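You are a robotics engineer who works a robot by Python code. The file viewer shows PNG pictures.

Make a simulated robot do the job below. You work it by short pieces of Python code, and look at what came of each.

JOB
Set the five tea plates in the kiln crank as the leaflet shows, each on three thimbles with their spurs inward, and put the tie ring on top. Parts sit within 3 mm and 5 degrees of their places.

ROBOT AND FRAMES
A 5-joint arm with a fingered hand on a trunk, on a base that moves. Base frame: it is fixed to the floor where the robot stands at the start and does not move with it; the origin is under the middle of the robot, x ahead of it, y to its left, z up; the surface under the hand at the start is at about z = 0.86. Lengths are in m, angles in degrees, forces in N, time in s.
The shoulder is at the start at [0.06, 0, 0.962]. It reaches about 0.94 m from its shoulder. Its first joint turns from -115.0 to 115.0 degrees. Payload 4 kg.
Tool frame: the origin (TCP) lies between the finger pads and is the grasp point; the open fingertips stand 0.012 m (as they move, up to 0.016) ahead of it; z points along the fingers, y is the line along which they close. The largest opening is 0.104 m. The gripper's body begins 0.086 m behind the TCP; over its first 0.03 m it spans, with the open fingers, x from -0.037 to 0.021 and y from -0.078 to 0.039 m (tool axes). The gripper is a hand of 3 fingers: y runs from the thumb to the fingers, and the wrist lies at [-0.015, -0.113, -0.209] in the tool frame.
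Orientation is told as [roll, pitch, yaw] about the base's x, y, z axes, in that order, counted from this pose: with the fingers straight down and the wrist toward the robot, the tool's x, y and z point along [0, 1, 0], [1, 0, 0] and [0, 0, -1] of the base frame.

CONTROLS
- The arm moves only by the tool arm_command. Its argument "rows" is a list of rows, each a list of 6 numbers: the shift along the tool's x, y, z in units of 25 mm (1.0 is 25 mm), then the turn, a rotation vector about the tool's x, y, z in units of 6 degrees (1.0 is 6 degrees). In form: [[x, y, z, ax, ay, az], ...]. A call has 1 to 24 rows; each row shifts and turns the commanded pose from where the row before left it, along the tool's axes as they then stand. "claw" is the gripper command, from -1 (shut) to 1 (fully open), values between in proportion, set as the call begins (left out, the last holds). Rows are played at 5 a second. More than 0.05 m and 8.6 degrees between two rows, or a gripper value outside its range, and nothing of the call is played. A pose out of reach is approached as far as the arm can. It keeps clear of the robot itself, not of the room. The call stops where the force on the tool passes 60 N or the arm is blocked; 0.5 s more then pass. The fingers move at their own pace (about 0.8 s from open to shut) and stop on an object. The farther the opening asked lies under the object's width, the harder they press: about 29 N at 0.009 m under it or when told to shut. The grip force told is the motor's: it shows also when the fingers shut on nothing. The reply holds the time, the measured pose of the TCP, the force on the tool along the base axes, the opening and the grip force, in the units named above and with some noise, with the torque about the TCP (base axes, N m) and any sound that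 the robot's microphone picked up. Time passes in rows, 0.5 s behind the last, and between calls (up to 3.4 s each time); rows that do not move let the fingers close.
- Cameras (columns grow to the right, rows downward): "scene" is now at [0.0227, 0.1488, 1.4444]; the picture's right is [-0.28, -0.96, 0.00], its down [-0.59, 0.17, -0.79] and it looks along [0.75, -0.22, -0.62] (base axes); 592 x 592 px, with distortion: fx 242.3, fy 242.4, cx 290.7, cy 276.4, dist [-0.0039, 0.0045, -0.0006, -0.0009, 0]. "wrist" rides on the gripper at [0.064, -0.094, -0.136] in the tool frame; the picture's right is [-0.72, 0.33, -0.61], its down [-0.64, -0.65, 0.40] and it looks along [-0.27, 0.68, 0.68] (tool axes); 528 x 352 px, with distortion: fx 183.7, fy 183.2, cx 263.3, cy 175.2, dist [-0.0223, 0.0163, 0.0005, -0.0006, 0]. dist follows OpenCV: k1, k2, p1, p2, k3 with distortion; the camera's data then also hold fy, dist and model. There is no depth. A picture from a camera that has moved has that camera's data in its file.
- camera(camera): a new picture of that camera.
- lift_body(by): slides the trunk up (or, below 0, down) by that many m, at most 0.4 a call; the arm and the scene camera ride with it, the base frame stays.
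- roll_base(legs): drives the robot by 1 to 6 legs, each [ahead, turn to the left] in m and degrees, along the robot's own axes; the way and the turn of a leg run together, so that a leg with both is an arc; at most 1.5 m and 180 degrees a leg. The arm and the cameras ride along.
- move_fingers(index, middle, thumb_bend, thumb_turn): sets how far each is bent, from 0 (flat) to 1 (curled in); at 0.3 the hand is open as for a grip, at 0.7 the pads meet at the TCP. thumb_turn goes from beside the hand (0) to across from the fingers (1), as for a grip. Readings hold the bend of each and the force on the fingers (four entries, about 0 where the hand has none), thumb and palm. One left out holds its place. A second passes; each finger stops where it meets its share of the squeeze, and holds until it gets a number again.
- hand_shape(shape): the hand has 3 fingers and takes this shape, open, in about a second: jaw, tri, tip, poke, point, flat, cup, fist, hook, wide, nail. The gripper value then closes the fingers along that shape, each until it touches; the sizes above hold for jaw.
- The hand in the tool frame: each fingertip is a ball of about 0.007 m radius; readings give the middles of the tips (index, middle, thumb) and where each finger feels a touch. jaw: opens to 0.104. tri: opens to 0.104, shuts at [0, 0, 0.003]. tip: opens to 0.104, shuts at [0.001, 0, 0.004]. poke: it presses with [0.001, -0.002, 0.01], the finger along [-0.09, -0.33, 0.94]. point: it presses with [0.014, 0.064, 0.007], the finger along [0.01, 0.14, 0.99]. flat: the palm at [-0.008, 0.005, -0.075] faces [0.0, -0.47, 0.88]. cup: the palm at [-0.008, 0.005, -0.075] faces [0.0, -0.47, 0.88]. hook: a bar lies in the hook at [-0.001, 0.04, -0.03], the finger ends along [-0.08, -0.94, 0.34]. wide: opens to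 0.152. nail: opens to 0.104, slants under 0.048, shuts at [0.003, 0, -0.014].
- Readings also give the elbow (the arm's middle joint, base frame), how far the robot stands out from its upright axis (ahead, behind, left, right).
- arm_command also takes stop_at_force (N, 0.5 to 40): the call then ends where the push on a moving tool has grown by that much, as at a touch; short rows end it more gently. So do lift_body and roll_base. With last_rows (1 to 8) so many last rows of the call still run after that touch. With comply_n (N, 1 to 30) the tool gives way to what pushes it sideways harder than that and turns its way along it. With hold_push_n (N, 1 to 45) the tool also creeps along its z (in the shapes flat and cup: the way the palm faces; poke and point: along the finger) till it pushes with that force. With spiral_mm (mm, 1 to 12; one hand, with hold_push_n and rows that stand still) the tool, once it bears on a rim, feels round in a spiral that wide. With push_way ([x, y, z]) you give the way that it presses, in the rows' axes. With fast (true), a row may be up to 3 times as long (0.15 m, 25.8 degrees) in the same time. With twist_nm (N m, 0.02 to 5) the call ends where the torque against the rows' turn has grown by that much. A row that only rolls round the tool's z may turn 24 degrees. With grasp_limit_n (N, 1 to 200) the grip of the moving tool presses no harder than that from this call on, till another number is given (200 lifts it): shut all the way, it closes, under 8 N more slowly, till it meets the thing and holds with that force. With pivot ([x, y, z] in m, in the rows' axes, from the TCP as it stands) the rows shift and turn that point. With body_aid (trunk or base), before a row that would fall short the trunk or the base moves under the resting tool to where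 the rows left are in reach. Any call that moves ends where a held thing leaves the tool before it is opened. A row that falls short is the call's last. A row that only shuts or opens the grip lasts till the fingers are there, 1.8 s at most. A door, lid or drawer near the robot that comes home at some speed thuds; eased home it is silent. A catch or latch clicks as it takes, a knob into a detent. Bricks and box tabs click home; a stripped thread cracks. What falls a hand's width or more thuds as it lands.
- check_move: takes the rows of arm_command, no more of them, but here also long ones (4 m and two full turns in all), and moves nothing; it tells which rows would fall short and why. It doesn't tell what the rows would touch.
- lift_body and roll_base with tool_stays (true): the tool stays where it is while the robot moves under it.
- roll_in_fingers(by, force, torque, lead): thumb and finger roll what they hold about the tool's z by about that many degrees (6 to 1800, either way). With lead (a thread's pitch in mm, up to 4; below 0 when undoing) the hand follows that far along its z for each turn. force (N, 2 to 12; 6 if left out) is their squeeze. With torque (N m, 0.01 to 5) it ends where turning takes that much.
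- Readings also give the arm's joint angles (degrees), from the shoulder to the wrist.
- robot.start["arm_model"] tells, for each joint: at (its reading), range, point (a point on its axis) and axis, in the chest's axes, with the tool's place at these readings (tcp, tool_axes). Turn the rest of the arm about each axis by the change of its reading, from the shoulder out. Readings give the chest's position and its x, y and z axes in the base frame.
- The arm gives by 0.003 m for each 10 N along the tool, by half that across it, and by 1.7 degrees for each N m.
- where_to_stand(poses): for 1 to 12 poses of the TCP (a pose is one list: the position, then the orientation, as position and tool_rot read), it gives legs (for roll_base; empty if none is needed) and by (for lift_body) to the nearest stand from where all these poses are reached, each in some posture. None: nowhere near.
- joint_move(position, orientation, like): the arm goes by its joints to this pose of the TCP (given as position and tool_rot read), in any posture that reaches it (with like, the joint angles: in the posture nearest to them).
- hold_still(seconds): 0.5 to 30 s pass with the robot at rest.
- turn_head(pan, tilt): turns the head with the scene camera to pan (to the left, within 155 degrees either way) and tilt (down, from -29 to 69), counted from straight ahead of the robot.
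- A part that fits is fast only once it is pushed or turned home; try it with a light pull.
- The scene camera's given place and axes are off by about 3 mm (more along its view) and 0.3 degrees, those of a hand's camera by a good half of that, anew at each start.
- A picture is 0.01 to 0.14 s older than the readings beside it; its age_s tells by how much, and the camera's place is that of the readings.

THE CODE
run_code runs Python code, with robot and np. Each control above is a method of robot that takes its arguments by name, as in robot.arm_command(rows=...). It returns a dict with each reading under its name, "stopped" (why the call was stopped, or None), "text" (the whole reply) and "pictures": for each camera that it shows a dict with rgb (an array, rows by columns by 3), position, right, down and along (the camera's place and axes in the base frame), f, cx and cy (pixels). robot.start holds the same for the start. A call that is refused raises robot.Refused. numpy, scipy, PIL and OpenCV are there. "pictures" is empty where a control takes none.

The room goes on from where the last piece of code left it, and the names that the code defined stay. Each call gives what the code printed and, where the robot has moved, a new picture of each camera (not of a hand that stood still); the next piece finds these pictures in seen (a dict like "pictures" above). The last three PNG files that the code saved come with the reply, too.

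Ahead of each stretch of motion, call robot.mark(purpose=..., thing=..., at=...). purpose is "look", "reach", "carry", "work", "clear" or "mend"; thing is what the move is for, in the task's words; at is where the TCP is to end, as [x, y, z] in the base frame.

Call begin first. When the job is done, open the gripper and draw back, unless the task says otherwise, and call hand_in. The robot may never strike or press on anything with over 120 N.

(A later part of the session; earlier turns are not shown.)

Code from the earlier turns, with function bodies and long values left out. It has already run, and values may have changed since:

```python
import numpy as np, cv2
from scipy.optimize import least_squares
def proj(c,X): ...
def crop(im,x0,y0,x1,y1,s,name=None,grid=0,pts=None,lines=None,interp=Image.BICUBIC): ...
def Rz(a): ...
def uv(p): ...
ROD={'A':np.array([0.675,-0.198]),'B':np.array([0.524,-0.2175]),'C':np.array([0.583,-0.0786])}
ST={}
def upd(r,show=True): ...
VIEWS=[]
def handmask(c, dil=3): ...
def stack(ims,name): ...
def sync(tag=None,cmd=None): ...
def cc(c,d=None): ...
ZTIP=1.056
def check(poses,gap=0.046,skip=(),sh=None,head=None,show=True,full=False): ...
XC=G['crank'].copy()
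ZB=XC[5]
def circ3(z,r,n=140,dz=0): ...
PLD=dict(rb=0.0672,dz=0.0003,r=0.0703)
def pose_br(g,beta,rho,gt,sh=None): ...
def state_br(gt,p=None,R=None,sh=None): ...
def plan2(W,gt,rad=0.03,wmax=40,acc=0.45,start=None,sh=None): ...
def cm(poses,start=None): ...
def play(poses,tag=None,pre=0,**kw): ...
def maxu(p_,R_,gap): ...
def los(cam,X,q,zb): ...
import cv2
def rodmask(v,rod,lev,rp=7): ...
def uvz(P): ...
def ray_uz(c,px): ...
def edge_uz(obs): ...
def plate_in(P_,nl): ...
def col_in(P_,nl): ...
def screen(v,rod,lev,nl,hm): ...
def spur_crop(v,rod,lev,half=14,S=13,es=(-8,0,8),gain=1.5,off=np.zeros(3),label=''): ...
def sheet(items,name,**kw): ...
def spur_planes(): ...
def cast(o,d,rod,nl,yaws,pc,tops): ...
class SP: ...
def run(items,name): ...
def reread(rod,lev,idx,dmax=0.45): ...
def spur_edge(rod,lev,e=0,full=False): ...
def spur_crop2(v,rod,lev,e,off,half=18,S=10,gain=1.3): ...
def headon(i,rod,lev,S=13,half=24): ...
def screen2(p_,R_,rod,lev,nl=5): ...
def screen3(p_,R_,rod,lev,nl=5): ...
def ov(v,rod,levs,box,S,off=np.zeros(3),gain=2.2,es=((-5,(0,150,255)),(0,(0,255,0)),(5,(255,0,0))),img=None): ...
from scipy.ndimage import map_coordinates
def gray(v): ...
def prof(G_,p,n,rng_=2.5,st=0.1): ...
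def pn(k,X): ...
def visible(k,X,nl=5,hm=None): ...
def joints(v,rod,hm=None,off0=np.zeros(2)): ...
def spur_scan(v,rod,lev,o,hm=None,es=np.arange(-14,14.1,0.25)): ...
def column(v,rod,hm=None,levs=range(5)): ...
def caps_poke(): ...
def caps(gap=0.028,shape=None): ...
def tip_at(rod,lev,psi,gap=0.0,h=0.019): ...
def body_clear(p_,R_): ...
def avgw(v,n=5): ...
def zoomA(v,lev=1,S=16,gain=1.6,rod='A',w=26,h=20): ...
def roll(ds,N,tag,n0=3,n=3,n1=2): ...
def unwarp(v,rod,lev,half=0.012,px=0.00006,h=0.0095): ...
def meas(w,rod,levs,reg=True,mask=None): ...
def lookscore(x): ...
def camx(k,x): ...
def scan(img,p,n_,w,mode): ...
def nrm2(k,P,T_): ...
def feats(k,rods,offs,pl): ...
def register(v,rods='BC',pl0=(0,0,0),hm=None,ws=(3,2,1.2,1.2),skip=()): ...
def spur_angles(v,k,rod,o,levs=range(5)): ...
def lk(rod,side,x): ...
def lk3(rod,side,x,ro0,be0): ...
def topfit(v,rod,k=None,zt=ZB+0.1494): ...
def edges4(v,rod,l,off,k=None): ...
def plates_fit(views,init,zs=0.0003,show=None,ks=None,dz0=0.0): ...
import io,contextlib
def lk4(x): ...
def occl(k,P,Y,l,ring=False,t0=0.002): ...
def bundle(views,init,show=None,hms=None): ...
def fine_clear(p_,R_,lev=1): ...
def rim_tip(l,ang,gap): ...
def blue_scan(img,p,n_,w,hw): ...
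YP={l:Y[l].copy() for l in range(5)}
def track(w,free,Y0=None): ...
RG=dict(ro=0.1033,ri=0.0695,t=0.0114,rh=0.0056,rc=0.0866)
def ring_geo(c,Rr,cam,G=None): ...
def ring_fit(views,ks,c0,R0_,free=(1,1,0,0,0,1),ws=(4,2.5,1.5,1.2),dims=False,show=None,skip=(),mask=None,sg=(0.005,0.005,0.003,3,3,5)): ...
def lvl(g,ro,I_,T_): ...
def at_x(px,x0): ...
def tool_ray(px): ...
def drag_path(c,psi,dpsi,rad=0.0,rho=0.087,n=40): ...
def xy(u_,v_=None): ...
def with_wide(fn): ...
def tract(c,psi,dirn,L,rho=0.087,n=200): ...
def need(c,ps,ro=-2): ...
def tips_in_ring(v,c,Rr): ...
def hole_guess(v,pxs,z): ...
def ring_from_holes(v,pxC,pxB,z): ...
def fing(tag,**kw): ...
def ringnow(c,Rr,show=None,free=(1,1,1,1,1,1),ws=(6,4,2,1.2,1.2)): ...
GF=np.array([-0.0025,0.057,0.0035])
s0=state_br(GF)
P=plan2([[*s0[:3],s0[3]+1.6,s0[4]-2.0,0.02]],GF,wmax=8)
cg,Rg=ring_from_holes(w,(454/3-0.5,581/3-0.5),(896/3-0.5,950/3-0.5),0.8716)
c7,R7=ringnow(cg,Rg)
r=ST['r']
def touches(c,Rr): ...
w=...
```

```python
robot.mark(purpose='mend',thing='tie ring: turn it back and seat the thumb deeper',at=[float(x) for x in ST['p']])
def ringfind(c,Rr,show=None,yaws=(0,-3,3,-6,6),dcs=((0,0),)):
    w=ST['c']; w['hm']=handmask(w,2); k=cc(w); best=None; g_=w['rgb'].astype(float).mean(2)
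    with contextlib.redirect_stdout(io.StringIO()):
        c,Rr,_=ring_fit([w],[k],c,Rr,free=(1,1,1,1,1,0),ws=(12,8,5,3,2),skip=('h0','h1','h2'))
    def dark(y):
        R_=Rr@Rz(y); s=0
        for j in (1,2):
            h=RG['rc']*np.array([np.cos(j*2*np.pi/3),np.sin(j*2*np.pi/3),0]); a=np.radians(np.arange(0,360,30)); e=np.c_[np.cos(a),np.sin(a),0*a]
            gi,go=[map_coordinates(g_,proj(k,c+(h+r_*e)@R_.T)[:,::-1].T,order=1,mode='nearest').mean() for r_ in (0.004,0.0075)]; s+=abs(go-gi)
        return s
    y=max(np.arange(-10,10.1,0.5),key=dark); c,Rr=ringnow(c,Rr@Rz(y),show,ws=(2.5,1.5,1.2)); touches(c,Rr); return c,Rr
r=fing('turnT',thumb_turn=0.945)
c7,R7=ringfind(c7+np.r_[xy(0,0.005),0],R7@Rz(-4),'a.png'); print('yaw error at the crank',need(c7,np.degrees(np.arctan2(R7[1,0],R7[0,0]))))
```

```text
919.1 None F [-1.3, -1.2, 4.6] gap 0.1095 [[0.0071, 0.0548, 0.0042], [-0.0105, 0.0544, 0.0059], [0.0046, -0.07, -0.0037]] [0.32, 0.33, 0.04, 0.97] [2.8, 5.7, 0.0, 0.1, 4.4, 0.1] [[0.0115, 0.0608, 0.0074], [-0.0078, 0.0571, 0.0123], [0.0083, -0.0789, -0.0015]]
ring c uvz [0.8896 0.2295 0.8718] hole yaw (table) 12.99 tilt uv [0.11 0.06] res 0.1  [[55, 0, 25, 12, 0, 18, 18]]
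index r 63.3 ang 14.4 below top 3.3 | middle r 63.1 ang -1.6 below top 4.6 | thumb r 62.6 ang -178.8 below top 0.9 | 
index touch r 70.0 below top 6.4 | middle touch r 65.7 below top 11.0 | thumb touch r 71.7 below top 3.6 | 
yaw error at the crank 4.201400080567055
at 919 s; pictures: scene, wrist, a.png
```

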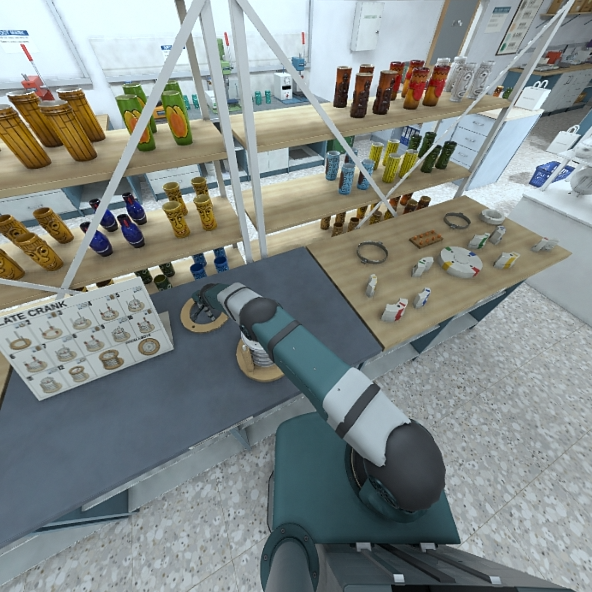

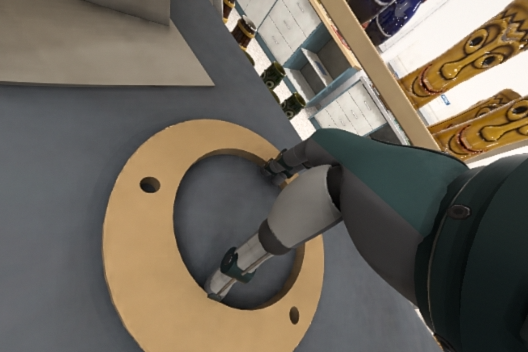

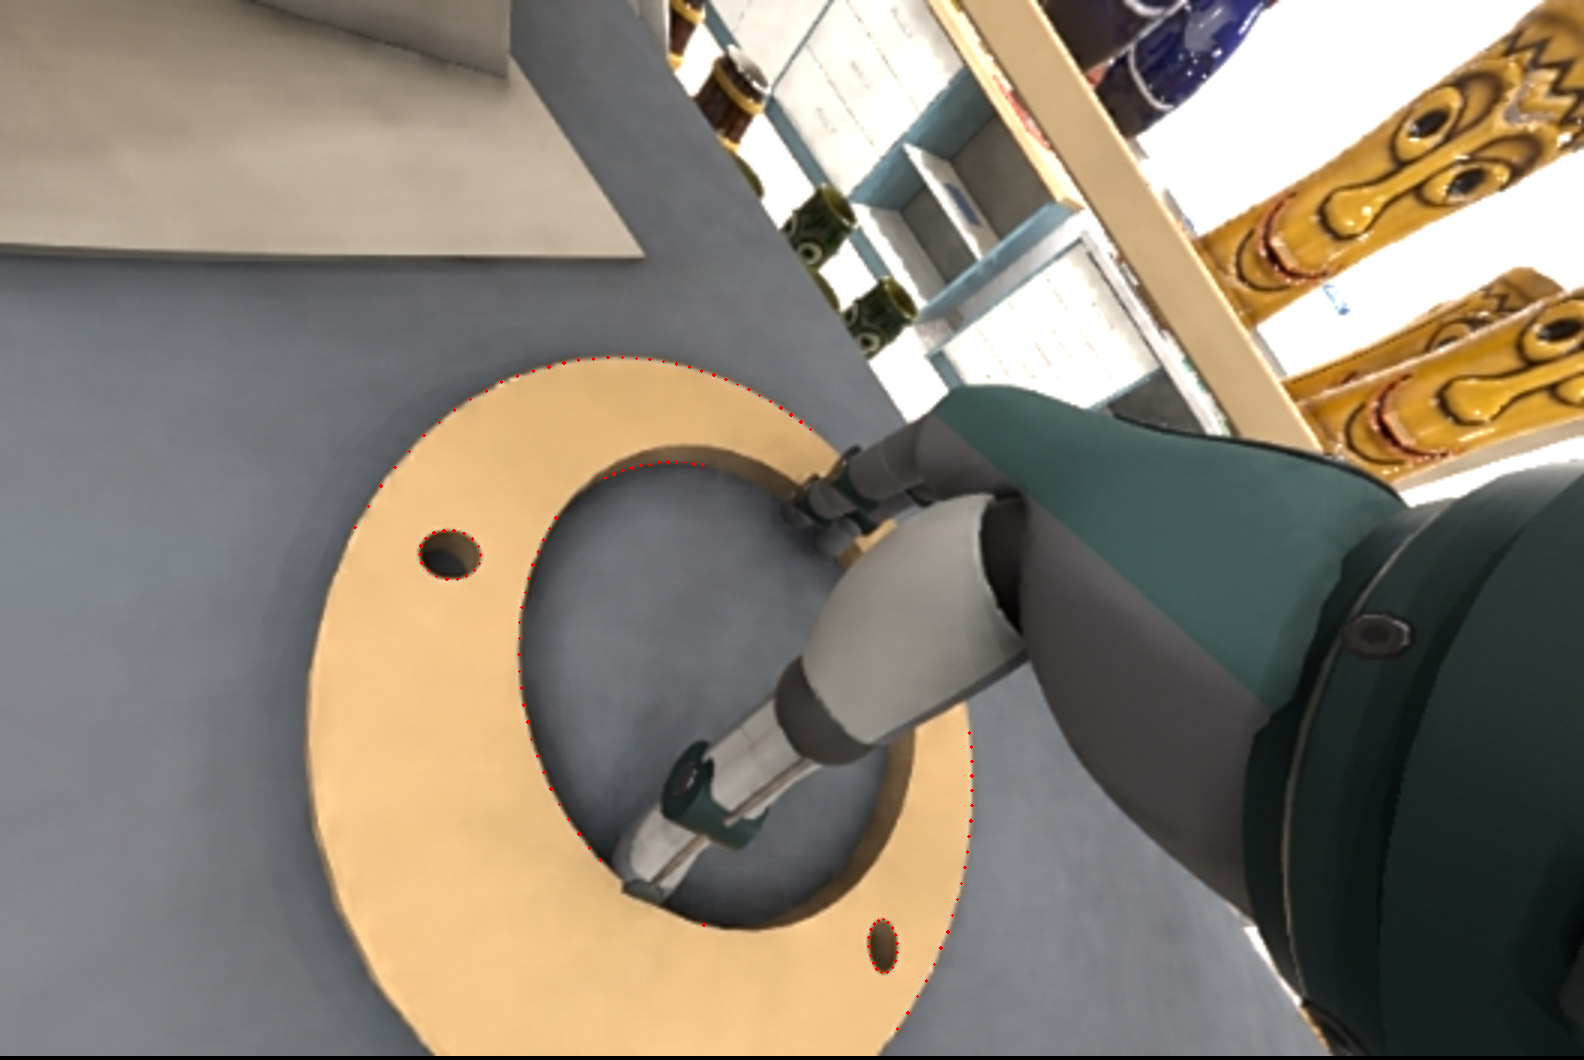

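```python
robot.mark(purpose='reach',thing='tie ring',at=[float(x) for x in ST['p']])
r=fing('gripR4',index=0.27,middle=0.28); c7,R7=ringfind(c7,R7)
robot.mark(purpose='carry',thing='tie ring',at=[float(x) for x in ST['p']+[0,0,0.008]])
up_=[float(x) for x in ST['R'].T@np.array([0,0,0.002])/0.025]+[0,0,0]
r=robot.arm_command(rows=[up_]*4+[[0]*6]*3); upd(r,False); sync('testR'); print(r['t'],r['stopped'],'F',r.get('mean force'),r['ft_torque'],r['fingertips'],r['bend'],r['finger forces'],r.get('touch'))
c8,R8=ringfind(c7+[0,0,0.003],R7,'a.png')
```

```text
920.4 None F [3.1, -0.7, 5.4] gap 0.1096 [[0.0064, 0.0589, 0.0024], [-0.0103, 0.0598, 0.0048], [0.0091, -0.0648, 0.0006]] [0.29, 0.29, 0.33, 0.9] [0.0, 7.7, 0.1, 0.1, 4.7, 0.1] [None, [-0.0091, 0.0656, 0.0076], [0.0126, -0.0726, 0.0038]]
ring c uvz [0.8917 0.2371 0.8713] hole yaw (table) 8.8 tilt uv [0.34 0.13] res 0.1  [[57, 0, 28, 19, 0, 18, 18]]
index r 64.3 ang 13.8 below top 2.3 | middle r 66.6 ang -0.8 below top 4.2 | thumb r 59.8 ang -174.4 below top 5.9 | 
middle touch r 72.2 below top 6.8 | thumb touch r 67.7 below top 9.5 | 
922.2 None F [0.33, -0.13, -4.22] [-0.01, 0.07, 0.02] [[0.0067, 0.0615, 0.0003], [-0.0117, 0.0635, 0.0042], [0.0144, -0.0609, 0.0014]] [0.27, 0.27, 0.34, 0.88] [0.0, 9.4, 0.0, 0.0, 9.0, 0.1] [None, [-0.0155, 0.0709, 0.0027], [0.0174, -0.0696, 0.0031]]
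ring c uvz [0.8962 0.2388 0.8754] hole yaw (table) 8.08 tilt uv [-0.88  1.38] res 0.1  [[60, 0, 24, 34, 0, 18, 18]]
index r 59.9 ang 14.8 below top 0.5 | middle r 63.8 ang -2.1 below top 4.5 | thumb r 63.4 ang -178.0 below top 4.2 | 
middle touch r 71.9 below top 2.8 | thumb touch r 72.5 below top 6.1 |
at 922 s; pictures: scene, wrist, a.png
```

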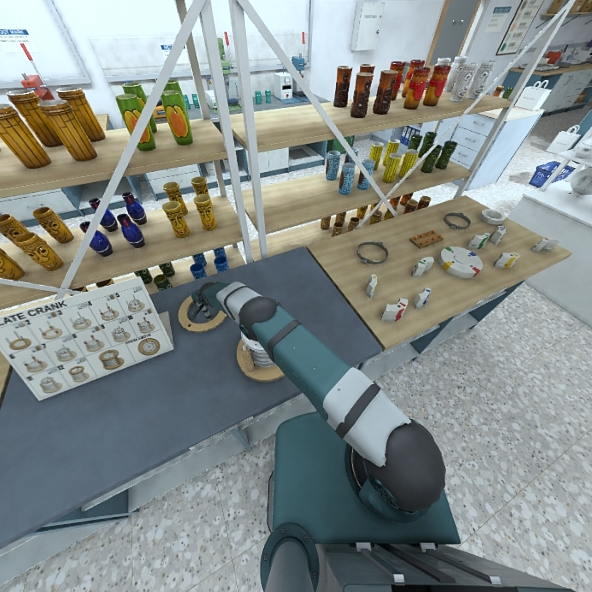

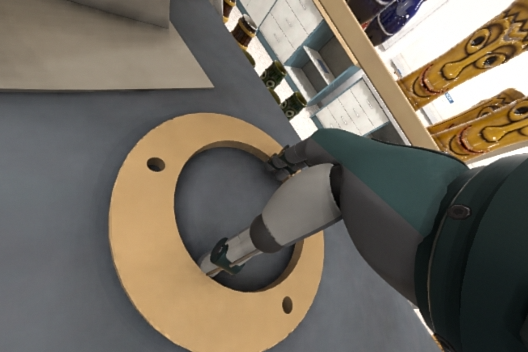

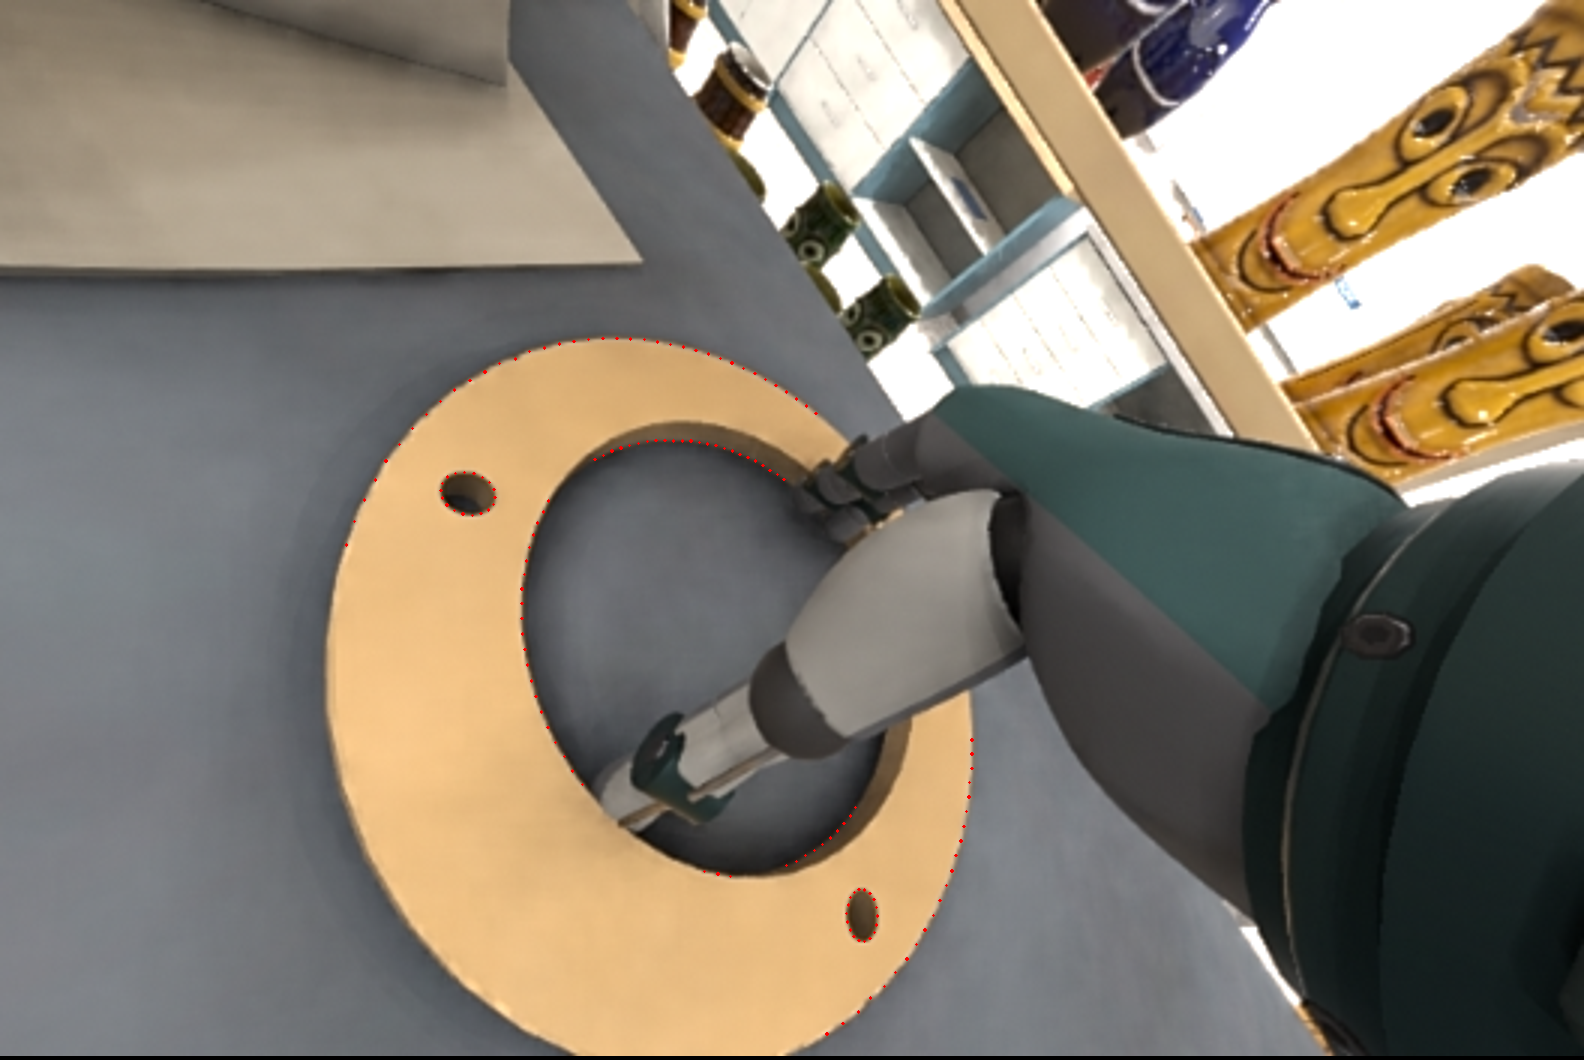

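```python
def inhand(c,Rr):
    w=ST['c']; q=w['R'].T@(c-w['p']); n_=w['R'].T@Rr[:,2]; e=w['R'].T@Rr[:,0]; print('in hand: centre mm',(q*1000).round(1),'normal xy deg',np.degrees(n_[:2]).round(2),'hole dir',round(np.degrees(np.arctan2(e[0],e[1])),2)); return q,w['R'].T@Rr
inhand(c8,R8)
r=fing('gripR5',index=0.22,middle=0.255,thumb_bend=0.02); c8,R8=ringfind(c8,R8); inhand(c8,R8)
r=robot.hold_still(seconds=1.5); upd(r,False); sync('holdR'); print(r['t'],'F',r.get('mean force'),r['fingertips'],r['bend'],r['finger forces'],r.get('touch'))
c9,R9=ringfind(c8,R8,'a.png'); inhand(c9,R9); print('yaw error at the crank',need(c9,np.degrees(np.arctan2(R9[1,0],R9[0,0]))))
```

```text
in hand: centre mm [ 3.6  1.7 -1.5] normal xy deg [0.3  1.24] hole dir -11.8
923.3 None F [0.3, -0.2, -4.0] gap 0.1101 [[0.0047, 0.063, 0.0012], [-0.0133, 0.065, 0.0035], [0.005, -0.0619, 0.0005]] [0.27, 0.27, 0.19, 0.97] [6.4, 11.2, 0.1, 0.0, 16.9, 0.0] [[0.0094, 0.0692, 0.0052], [-0.0171, 0.0717, 0.004], [0.0048, -0.0704, 0.0051]]
ring c uvz [0.8979 0.2337 0.8766] hole yaw (table) 11.61 tilt uv [-0.26  2.11] res 0.1  [[58, 0, 26, 33, 0, 18, 18]]
index r 62.5 ang 13.9 below top 0.2 | middle r 65.3 ang -2.2 below top 2.7 | thumb r 63.0 ang -178.0 below top 4.0 | 
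index touch r 69.4 below top 3.9 | middle touch r 72.6 below top 3.0 | thumb touch r 71.3 below top 8.9 | 
in hand: centre mm [-1.6  0.9 -1.3] normal xy deg [0.87 2.06] hole dir -8.06
924.8 F [0.3, -0.11, -3.6] [[0.0047, 0.063, 0.0012], [-0.0133, 0.065, 0.0035], [0.0043, -0.0622, 0.0009]] [0.27, 0.26, 0.19, 0.96] [6.6, 11.3, 0.1, 0.1, 17.3, 0.0] [[0.0091, 0.0696, 0.0052], [-0.0169, 0.072, 0.004], [0.0044, -0.0705, 0.0044]]
ring c uvz [0.8982 0.2333 0.8759] hole yaw (table) 12.0 tilt uv [-0.1   2.11] res 0.1  [[58, 0, 25, 34, 0, 18, 18]]
index r 62.4 ang 14.2 below top -0.4 | middle r 65.0 ang -1.9 below top 2.1 | thumb r 63.4 ang -178.5 below top 4.2 | 
index touch r 69.8 below top 3.3 | middle touch r 72.6 below top 2.4 | thumb touch r 71.6 below top 8.0 | 
in hand: centre mm [-2.4  1.  -0.9] normal xy deg [0.82 2.22] hole dir -7.66
yaw error at the crank 3.049558645914061
at 925 s; pictures: scene, wrist, a.png
```

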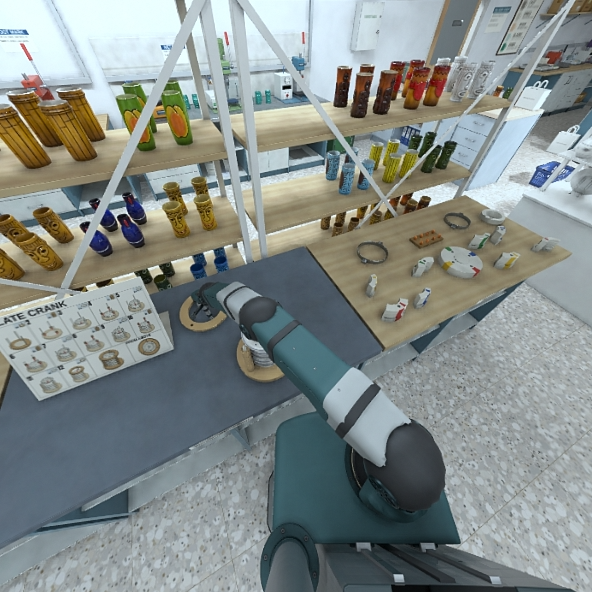

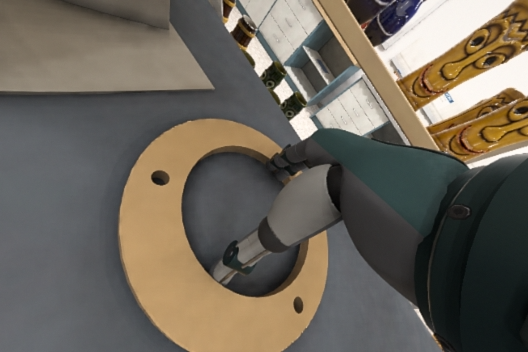

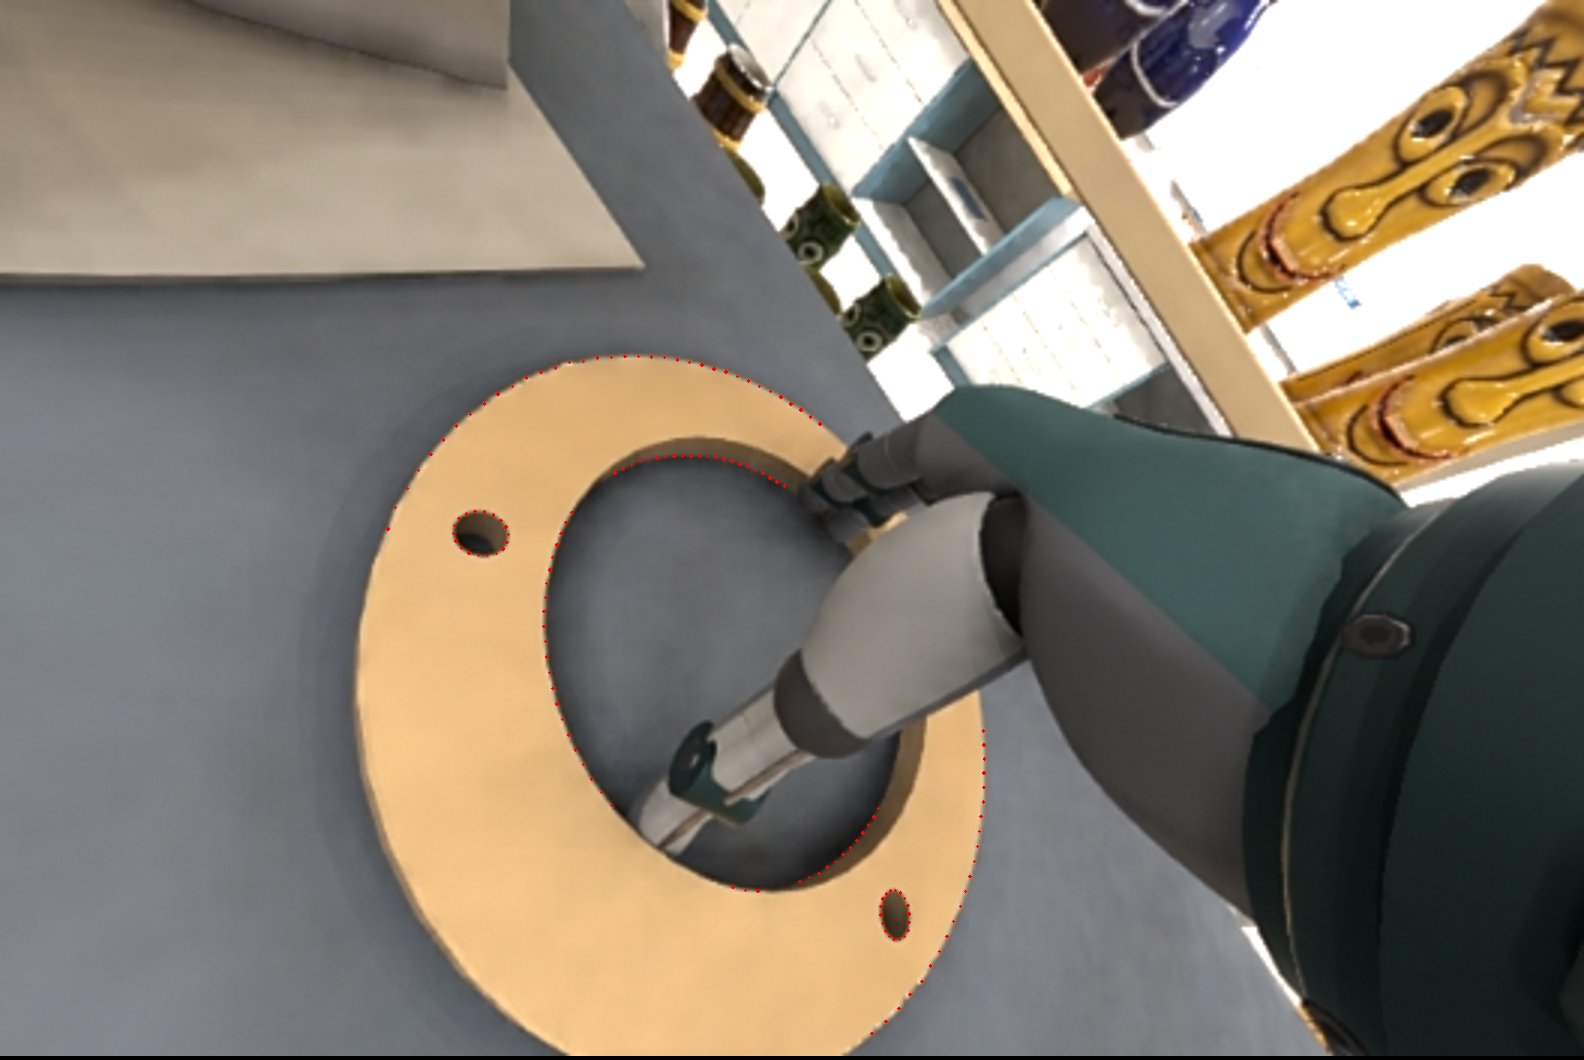

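```python
def relpose(c,Rr): w=ST['c']; return w['R'].T@(c-w['p']),w['R'].T@Rr
def ringtrack(rel,show=None):
    w=ST['c']; c,Rr=ringnow(w['p']+w['R']@rel[0],w['R']@rel[1],show,ws=(4,2.5,1.5,1.2)); touches(c,Rr); inhand(c,Rr); return c,Rr,relpose(c,Rr)
REL=relpose(c9,R9)
def level_pose(g,rel):
    def f_(x): R_=pose_br(g,x[0],x[1],rel[0])[1]; return (R_@rel[1][:,2])[:2]*57.3
    x=least_squares(f_,[38.,0.]).x; p_,R_=pose_br(g,x[0],x[1],rel[0])[:2]; e=R_@rel[1][:,0]; return x,p_,R_,np.degrees(np.arctan2(e[1],e[0]))-XC[2]
x_,_,_,ye=level_pose(np.r_[XC[:2],ZTIP+0.015],REL); print('level be,ro',x_,'yaw error at crank when level',ye,'now',state_br(REL[0]))
P=plan2([[*(c9+[0,0,0.004]),x_[0],x_[1],0.02]],REL[0],wmax=6); print(len(P))
r=play(P,'levelR'); print(r['fingertips'],r['finger forces']); c9,R9,REL=ringtrack(REL)
r=robot.hold_still(seconds=2.5); upd(r,False); sync('holdR2'); print(r['t'],'F',r.get('mean force'),r['fingertips'],r['finger forces']); c9,R9,REL=ringtrack(REL,'a.png')
```

```text
level be,ro [39.2233  1.2949] yaw error at crank when level 0.6094050850373165 now [ 0.9198 -0.1203  0.8749 38.6546 -1.916 ]
4
t 926.0 F [0.0, 0.6, -4.0] gap 0.1101 17.3  {'stops so far': 1}
  err mm [-0.3 -0.3  0.3] deg [-0.11 -0.18  0.11]
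[[0.0047, 0.063, 0.0012], [-0.0133, 0.065, 0.0035], [0.0043, -0.0622, 0.0009]] [5.3, 12.2, 0.1, 0.0, 17.2, 0.0]
ring c uvz [0.8983 0.233  0.8812] hole yaw (table) 9.62 tilt uv [-0.25  0.52] res 0.1  [[57, 0, 25, 35, 0, 18, 18]]
index r 62.7 ang 14.8 below top 0.6 | middle r 65.1 ang -1.3 below top 3.2 | thumb r 63.3 ang -179.2 below top 5.3 | 
index touch r 70.6 below top 4.6 | middle touch r 71.9 below top 2.0 | thumb touch r 71.2 below top 10.2 | 
in hand: centre mm [-3.1  0.9 -2.1] normal xy deg [1.28 2.31] hole dir -7.62
928.5 F [0.18, -0.06, -4.26] [[0.0047, 0.063, 0.0012], [-0.0133, 0.065, 0.0035], [0.0043, -0.0622, 0.0009]] [5.3, 12.1, 0.0, 0.0, 17.1, 0.1]
ring c uvz [0.8985 0.2332 0.8814] hole yaw (table) 9.62 tilt uv [-0.24  0.52] res 0.1  [[57, 0, 25, 35, 0, 18, 18]]
index r 62.7 ang 14.8 below top 0.7 | middle r 65.1 ang -1.3 below top 3.3 | thumb r 63.4 ang -179.2 below top 5.5 | 
index touch r 70.1 below top 4.5 | middle touch r 72.3 below top 2.3 | thumb touch r 71.2 below top 10.2 | 
in hand: centre mm [-3.1  0.9 -2.2] normal xy deg [1.27 2.32] hole dir -7.61
at 928 s; pictures: scene, wrist, a.png
```

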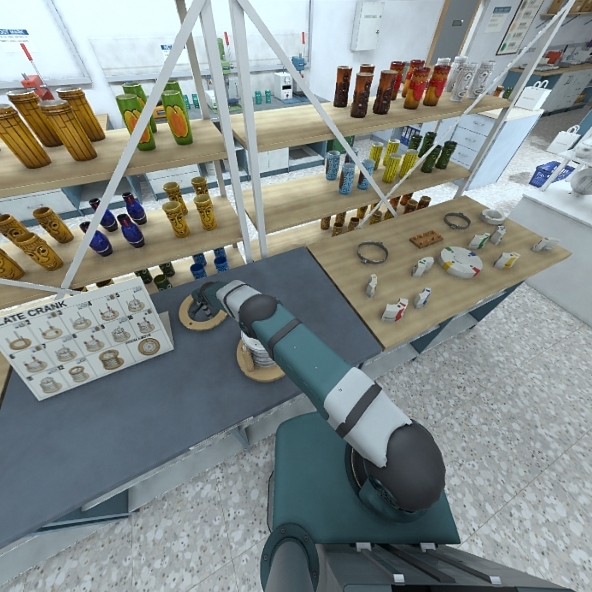

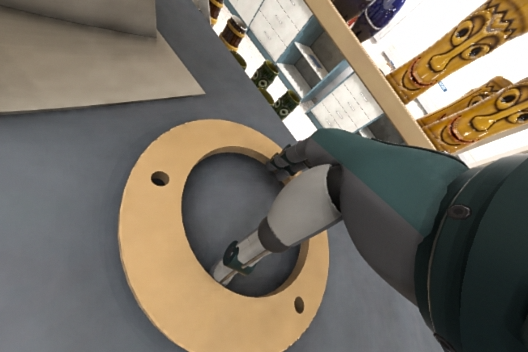

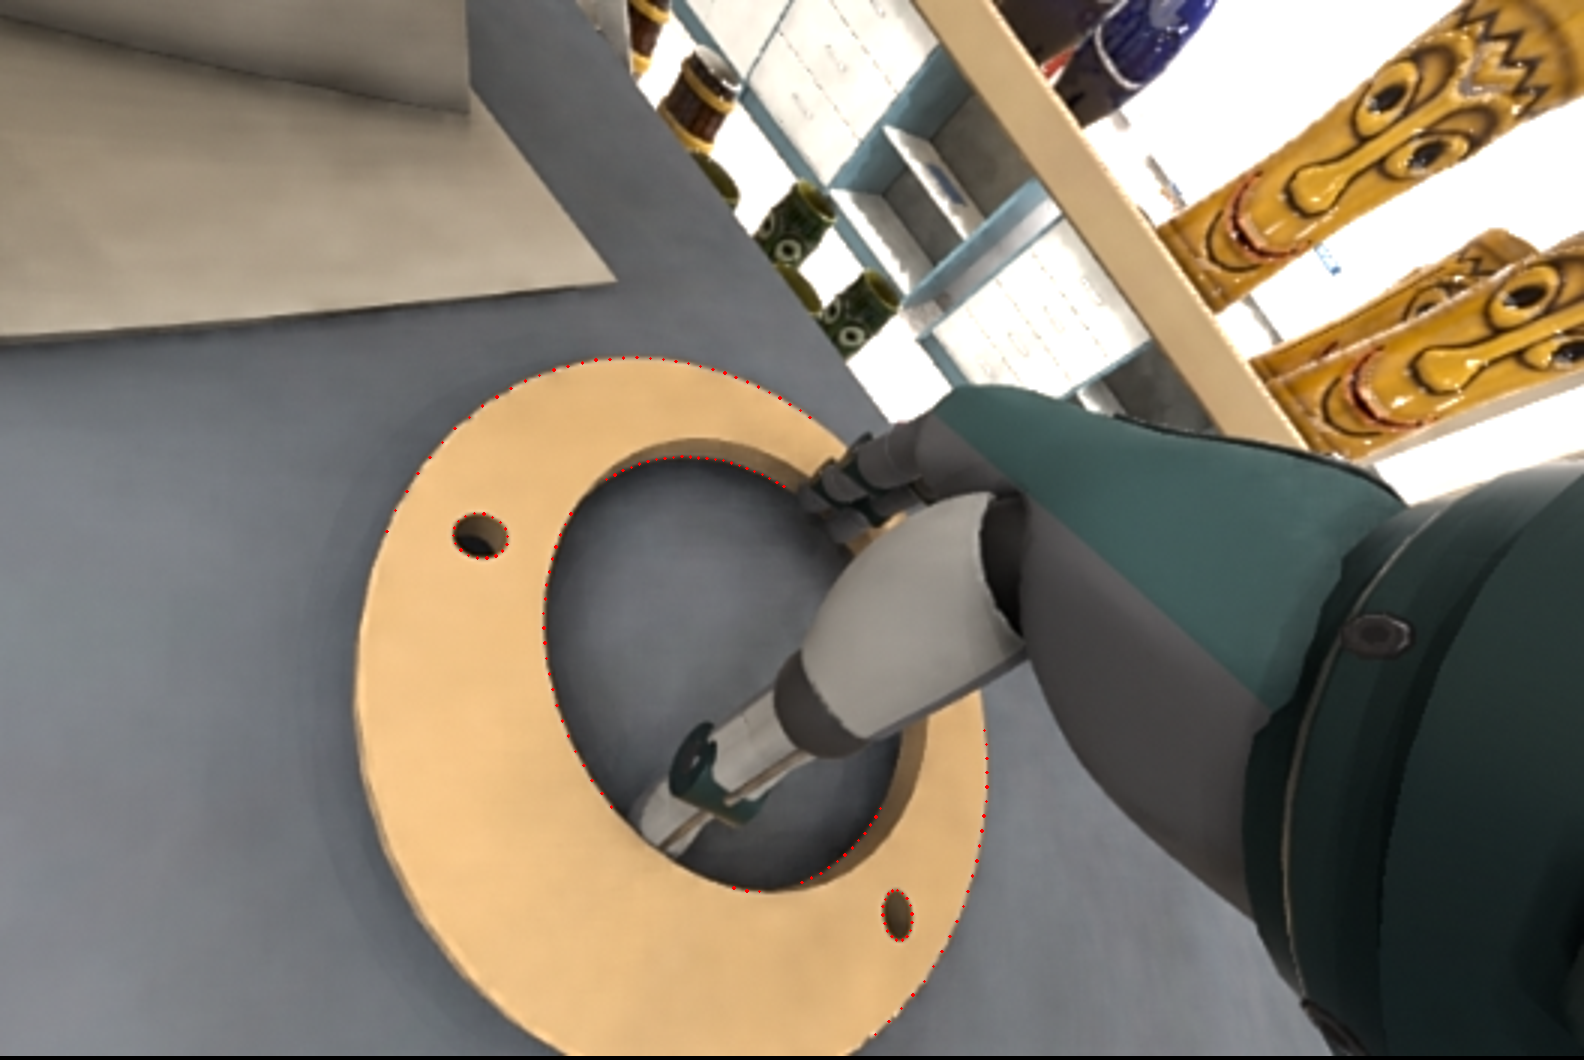

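```python
def align_pose(g,rel,yaw=None):
    """ring yaw matched to the rods, least tilt"""
    yaw=XC[2] if yaw is None else yaw
    def f_(x): R_=pose_br(g,x[0],x[1],rel[0])[1]; e=R_@rel[1][:,0]; return np.r_[(R_@rel[1][:,2])[:2]*57.3,10*(np.degrees(np.arctan2(e[1],e[0]))-yaw)]
    s=least_squares(f_,[38.,0.]); return s.x,s.fun
gO=np.r_[XC[:2],ZTIP+RG['t']+0.015]; x_,res=align_pose(gO,REL); print('be,ro',x_,'tilt',res[:2],'yaw err',res[2]/10)
s0=state_br(REL[0])
W=[[*(s0[:3]+[0,0,0.05]),s0[3],s0[4],0.10],[*xy(0.83,0.193),gO[2]+0.02,x_[0],x_[1],0.16],[*XC[:2],gO[2]+0.012,x_[0],x_[1],0.14],[*gO,x_[0],x_[1],0.04]]
P=plan2(W,REL[0],rad=[0.025,0.06,0.008],acc=0.25); check(P,skip=('ring',)); cm(P)
def ring_clear(p_,R_):
    c=p_+R_@REL[0]; dz=c[2]-RG['t']-ZTIP; dr=min(np.linalg.norm(c[:2]-q) for q in ROD.values())-RG['ro']-0.013; db=np.linalg.norm(c[:2]-XC[:2])-RG['ro']-0.11
    return round(max(dz,dr if c[2]-RG['t']>ZB+0.02 else db)*1000)
print([ring_clear(*p) for p in P],len(P))
if min(ring_clear(*p) for p in P)>=13:
    robot.mark(purpose='carry',thing='tie ring',at=[float(x) for x in pose_br(np.r_[XC[:2],ZB+0.15+RG['t']],x_[0],x_[1],REL[0])[0]])
    r=play(P,'overR'); print(r['fingertips'],r['finger forces']); cR,RRo,REL=ringtrack(REL)
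    stack([np.array(crop(np.clip(ST['c']['rgb']*1.3,0,255),0,0,528,352,3))],'a.png')
```

```text
be,ro [39.3431  2.1769] tilt [-0.0247 -0.1068] yaw err 0.0008204897536963074
20 rows; joint margins [ 69.  31.   9. 102. 170.] | clear: table 13(ttip@0) rodA 20(ftip@19) sA 40(ftip@19) pl 47(ttip@19) rodC 55(ttip@15)
every row is in reach
fingertips at the last pose, as now bent (base frame): [[0.654, -0.175, 1.084], [0.652, -0.193, 1.08], [0.533, -0.144, 1.079]]
[117, 117, 142, 135, 122, 109, 96, 82, 61, 36, 33, 32, 31, 30, 30, 29, 28, 27, 20, 15] 20
t 932.8 F [0.2, -0.9, -4.1] gap 0.1099 16.6  {'stops so far': 1}
  err mm [-0.9  0.6  2.5] deg [ 0.24  0.1  -0.23]
[[0.0047, 0.063, 0.0012], [-0.0133, 0.065, 0.0035], [0.0032, -0.0622, 0.0008]] [5.3, 11.0, 0.1, 0.0, 17.7, 0.0]
ring c uvz [0.611  0.0671 1.0843] hole yaw (table) -0.39 tilt uv [ 0.33 -0.2 ] res 0.1  [[57, 0, 16, 31, 0, 18, 18]]
index r 62.5 ang 14.4 below top -0.6 | middle r 65.1 ang -1.7 below top 2.0 | thumb r 63.3 ang -177.9 below top 4.5 | 
index touch r 69.6 below top 3.5 | middle touch r 73.1 below top 1.2 | thumb touch r 69.8 below top 9.1 | 
in hand: centre mm [-2.7  0.9 -1.1] normal xy deg [1.46 2.51] hole dir -7.57
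at 933 s; pictures: scene, wrist, a.png
```

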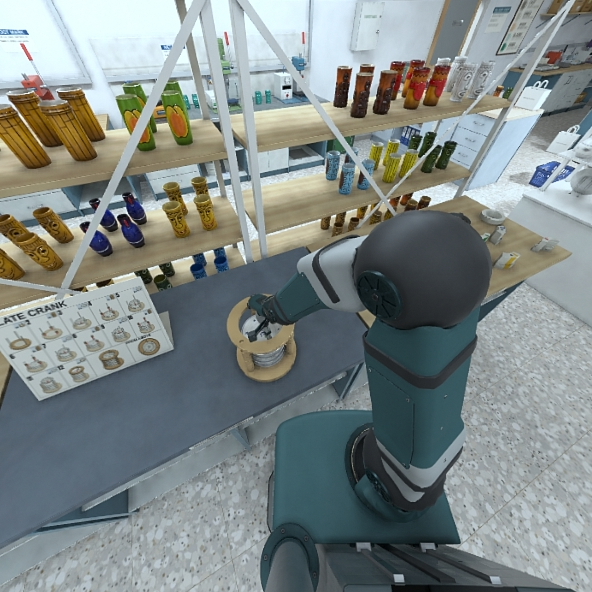

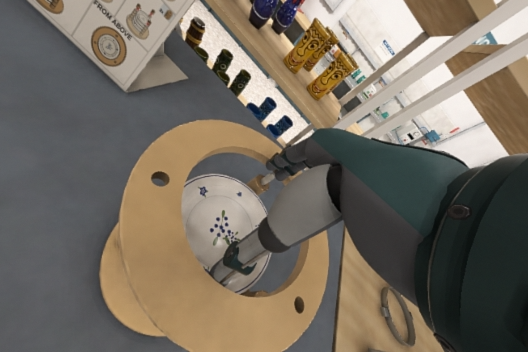

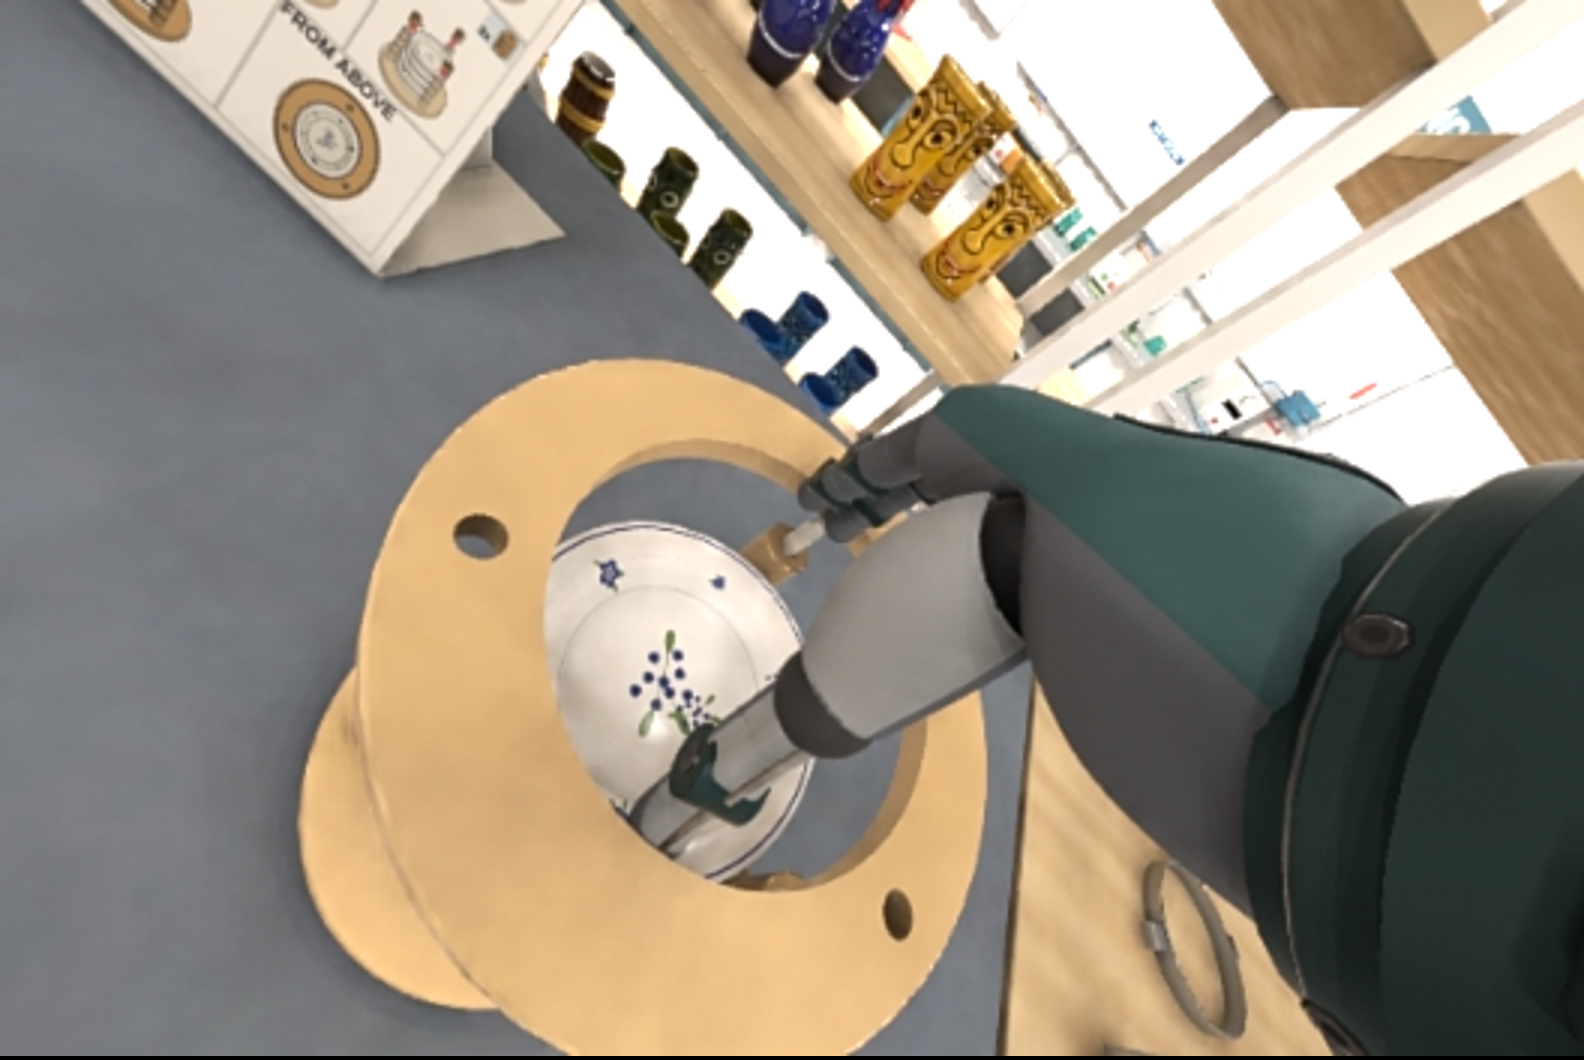

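```python
def ringmask(k,c,Rr,grow=3):
    m=np.zeros((352,528),np.uint8); a=np.radians(np.arange(0,361,4.)); e=np.c_[np.cos(a),np.sin(a),0*a]
    for dz in (0,-RG['t']/2,-RG['t']):
        o=proj(k,c+(RG['ro']*e+[0,0,dz])@Rr.T); i_=proj(k,c+(RG['ri']*e+[0,0,dz])@Rr.T)
        for j in range(len(a)-1): cv2.fillConvexPoly(m,np.round([o[j],o[j+1],i_[j+1],i_[j]]).astype(np.int32),1)
    return cv2.dilate(m,np.ones((2*grow+1,2*grow+1),np.uint8)).astype(bool)
def reg_crank(w,m,show=None):
    k0=cc(w); img=w['rgb'].astype(float); x=np.zeros(6); sg=np.r_[[0.0015]*3,[0.25]*3]
    def geo(k):
        cam=np.array(k['position']); G=[('p',)+tuple(circ3(YP[4],PLD['rb'],n=200))]; a=np.radians(np.arange(0,360,2.)); G.append(('base',np.c_[XC[0]+0.1097*np.cos(a),XC[1]+0.1097*np.sin(a),np.full(len(a),ZB-0.0007)],np.c_[-np.sin(a),np.cos(a),0*a]))
        for rod,c0 in ROD.items():
            a0=np.arctan2(*(cam[:2]-c0)[::-1]); D=np.linalg.norm(cam[:2]-c0)
            for nm,rr,z in (('rod',0.005,np.linspace(ZB+0.156,ZTIP-0.008,6)),('th',0.0127,np.linspace(ZB+0.142,ZB+0.148,4))):
                G.append((nm+rod,np.vstack([np.c_[np.tile(c0+rr*np.array([np.cos(a0+s*np.arccos(rr/D)),np.sin(a0+s*np.arccos(rr/D))]),(len(z),1)),z] for s in (-1,1)]),np.array([[0,0,1.]])))
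        return G
    for w_ in (3.5,2.5,1.5,1.0):
        k=camx(k0,x); cam=np.array(k['position']); OB=[]
        for nm,P,T_ in geo(k):
            p,n_=nrm2(k,P,T_); ok=(p[:,0]>4)&(p[:,0]<523)&(p[:,1]>4)&(p[:,1]<347)
            if nm=='p': e,ok2=blue_scan(img,p,n_,w_,1.2); ok&=ok2&occl(k,P,YP,4)[0]
            else:
                e,s_=scan(img,p,n_,w_,'edge'); ok&=s_>20
                if nm=='base': ok&=occl(k,P,YP,-1)[0]&(((cam[:2]-P[:,:2])*(P[:,:2]-XC[:2])).sum(1)/0.1097<0.012)
            ok[ok]&=~m[p[ok,1].astype(int),p[ok,0].astype(int)]; OB.append((e,n_,ok))
        def f_(x): k=camx(k0,x); return np.r_[np.concatenate([((proj(k,P)-e)*n_).sum(1)[ok]*min(1,np.sqrt(20/max(ok.sum(),1)))*(0.5 if nm[:2]=='th' else 1) for (nm,P,T_),(e,n_,ok) in zip(geo(k),OB)]),x/sg*0.3]
        s=least_squares(f_,x,x_scale=sg,loss='soft_l1',f_scale=0.3*w_); x=s.x
    k=camx(k0,x); print('cam',(uvz(x[:3])*1000).round(1),x[3:].round(2),[(nm,int(ok.sum()),float(np.median(((proj(k,P)-e)*n_).sum(1)[ok]).round(2))) for (nm,P,T_),(e,n_,ok) in zip(geo(k),OB) if ok.any()])
    if show: stack([np.array(crop(np.clip(w['rgb']*1.3,0,255),80,100,350,352,5,pts=[q for e,n_,ok in OB for q in e[ok]]))],show)
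    return k
def holes_vs_rods(c,Rr):
    o={}
    for j,rod in enumerate('ACB'):
        h=c+Rr@(RG['rc']*np.array([np.cos(j*2*np.pi/3),np.sin(j*2*np.pi/3),0])-[0,0,RG['t']]); o[rod]=np.r_[uv(h[:2]-ROD[rod]),h[2]-ZTIP]*1000
    print({k_:v_.round(1).tolist() for k_,v_ in o.items()}); return o
w=avgw(ST['c'],4); w['rgb']=w['avg']; k=cc(w); m=ringmask(k,cR,RRo)|handmask(w,1); kr=reg_crank(w,m,'a.png')
for skip in ((),('outB','inB')):
    cR2,RR2,_=ring_fit([w],[kr],cR,RRo,free=(1,1,1,1,1,1),ws=(3,2,1.2,1.2),skip=skip); _=holes_vs_rods(cR2,RR2)
print('fused only'); _=holes_vs_rods(cR,RRo)
```

```text
cam [ 2.1  0.8 -0. ] [0.02 0.03 0.11] [('p', 4, -0.0), ('base', 47, 0.09), ('rodA', 12, 0.01), ('thA', 4, 0.11), ('thB', 3, -0.18)]
ring c uvz [0.6131 0.0681 1.0842] hole yaw (table) -0.3 tilt uv [ 0.37 -0.19] res 0.11  [[57, 0, 15, 28, 0, 18, 18]]
{'A': [1.4, 1.9, 16.3], 'C': [1.5, 1.9, 17.4], 'B': [1.5, 1.9, 16.9]}
ring c uvz [0.6131 0.0681 1.0843] hole yaw (table) -0.3 tilt uv [ 0.35 -0.2 ] res 0.11  [[57, 0, 15, 0, 0, 18, 18]]
{'A': [1.4, 1.9, 16.3], 'C': [1.5, 1.9, 17.4], 'B': [1.5, 1.9, 16.9]}
fused only
{'A': [-0.7, 0.7, 16.4], 'C': [-0.5, 0.9, 17.4], 'B': [-0.8, 0.9, 16.9]}
at 933 s; pictures: a.png
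```

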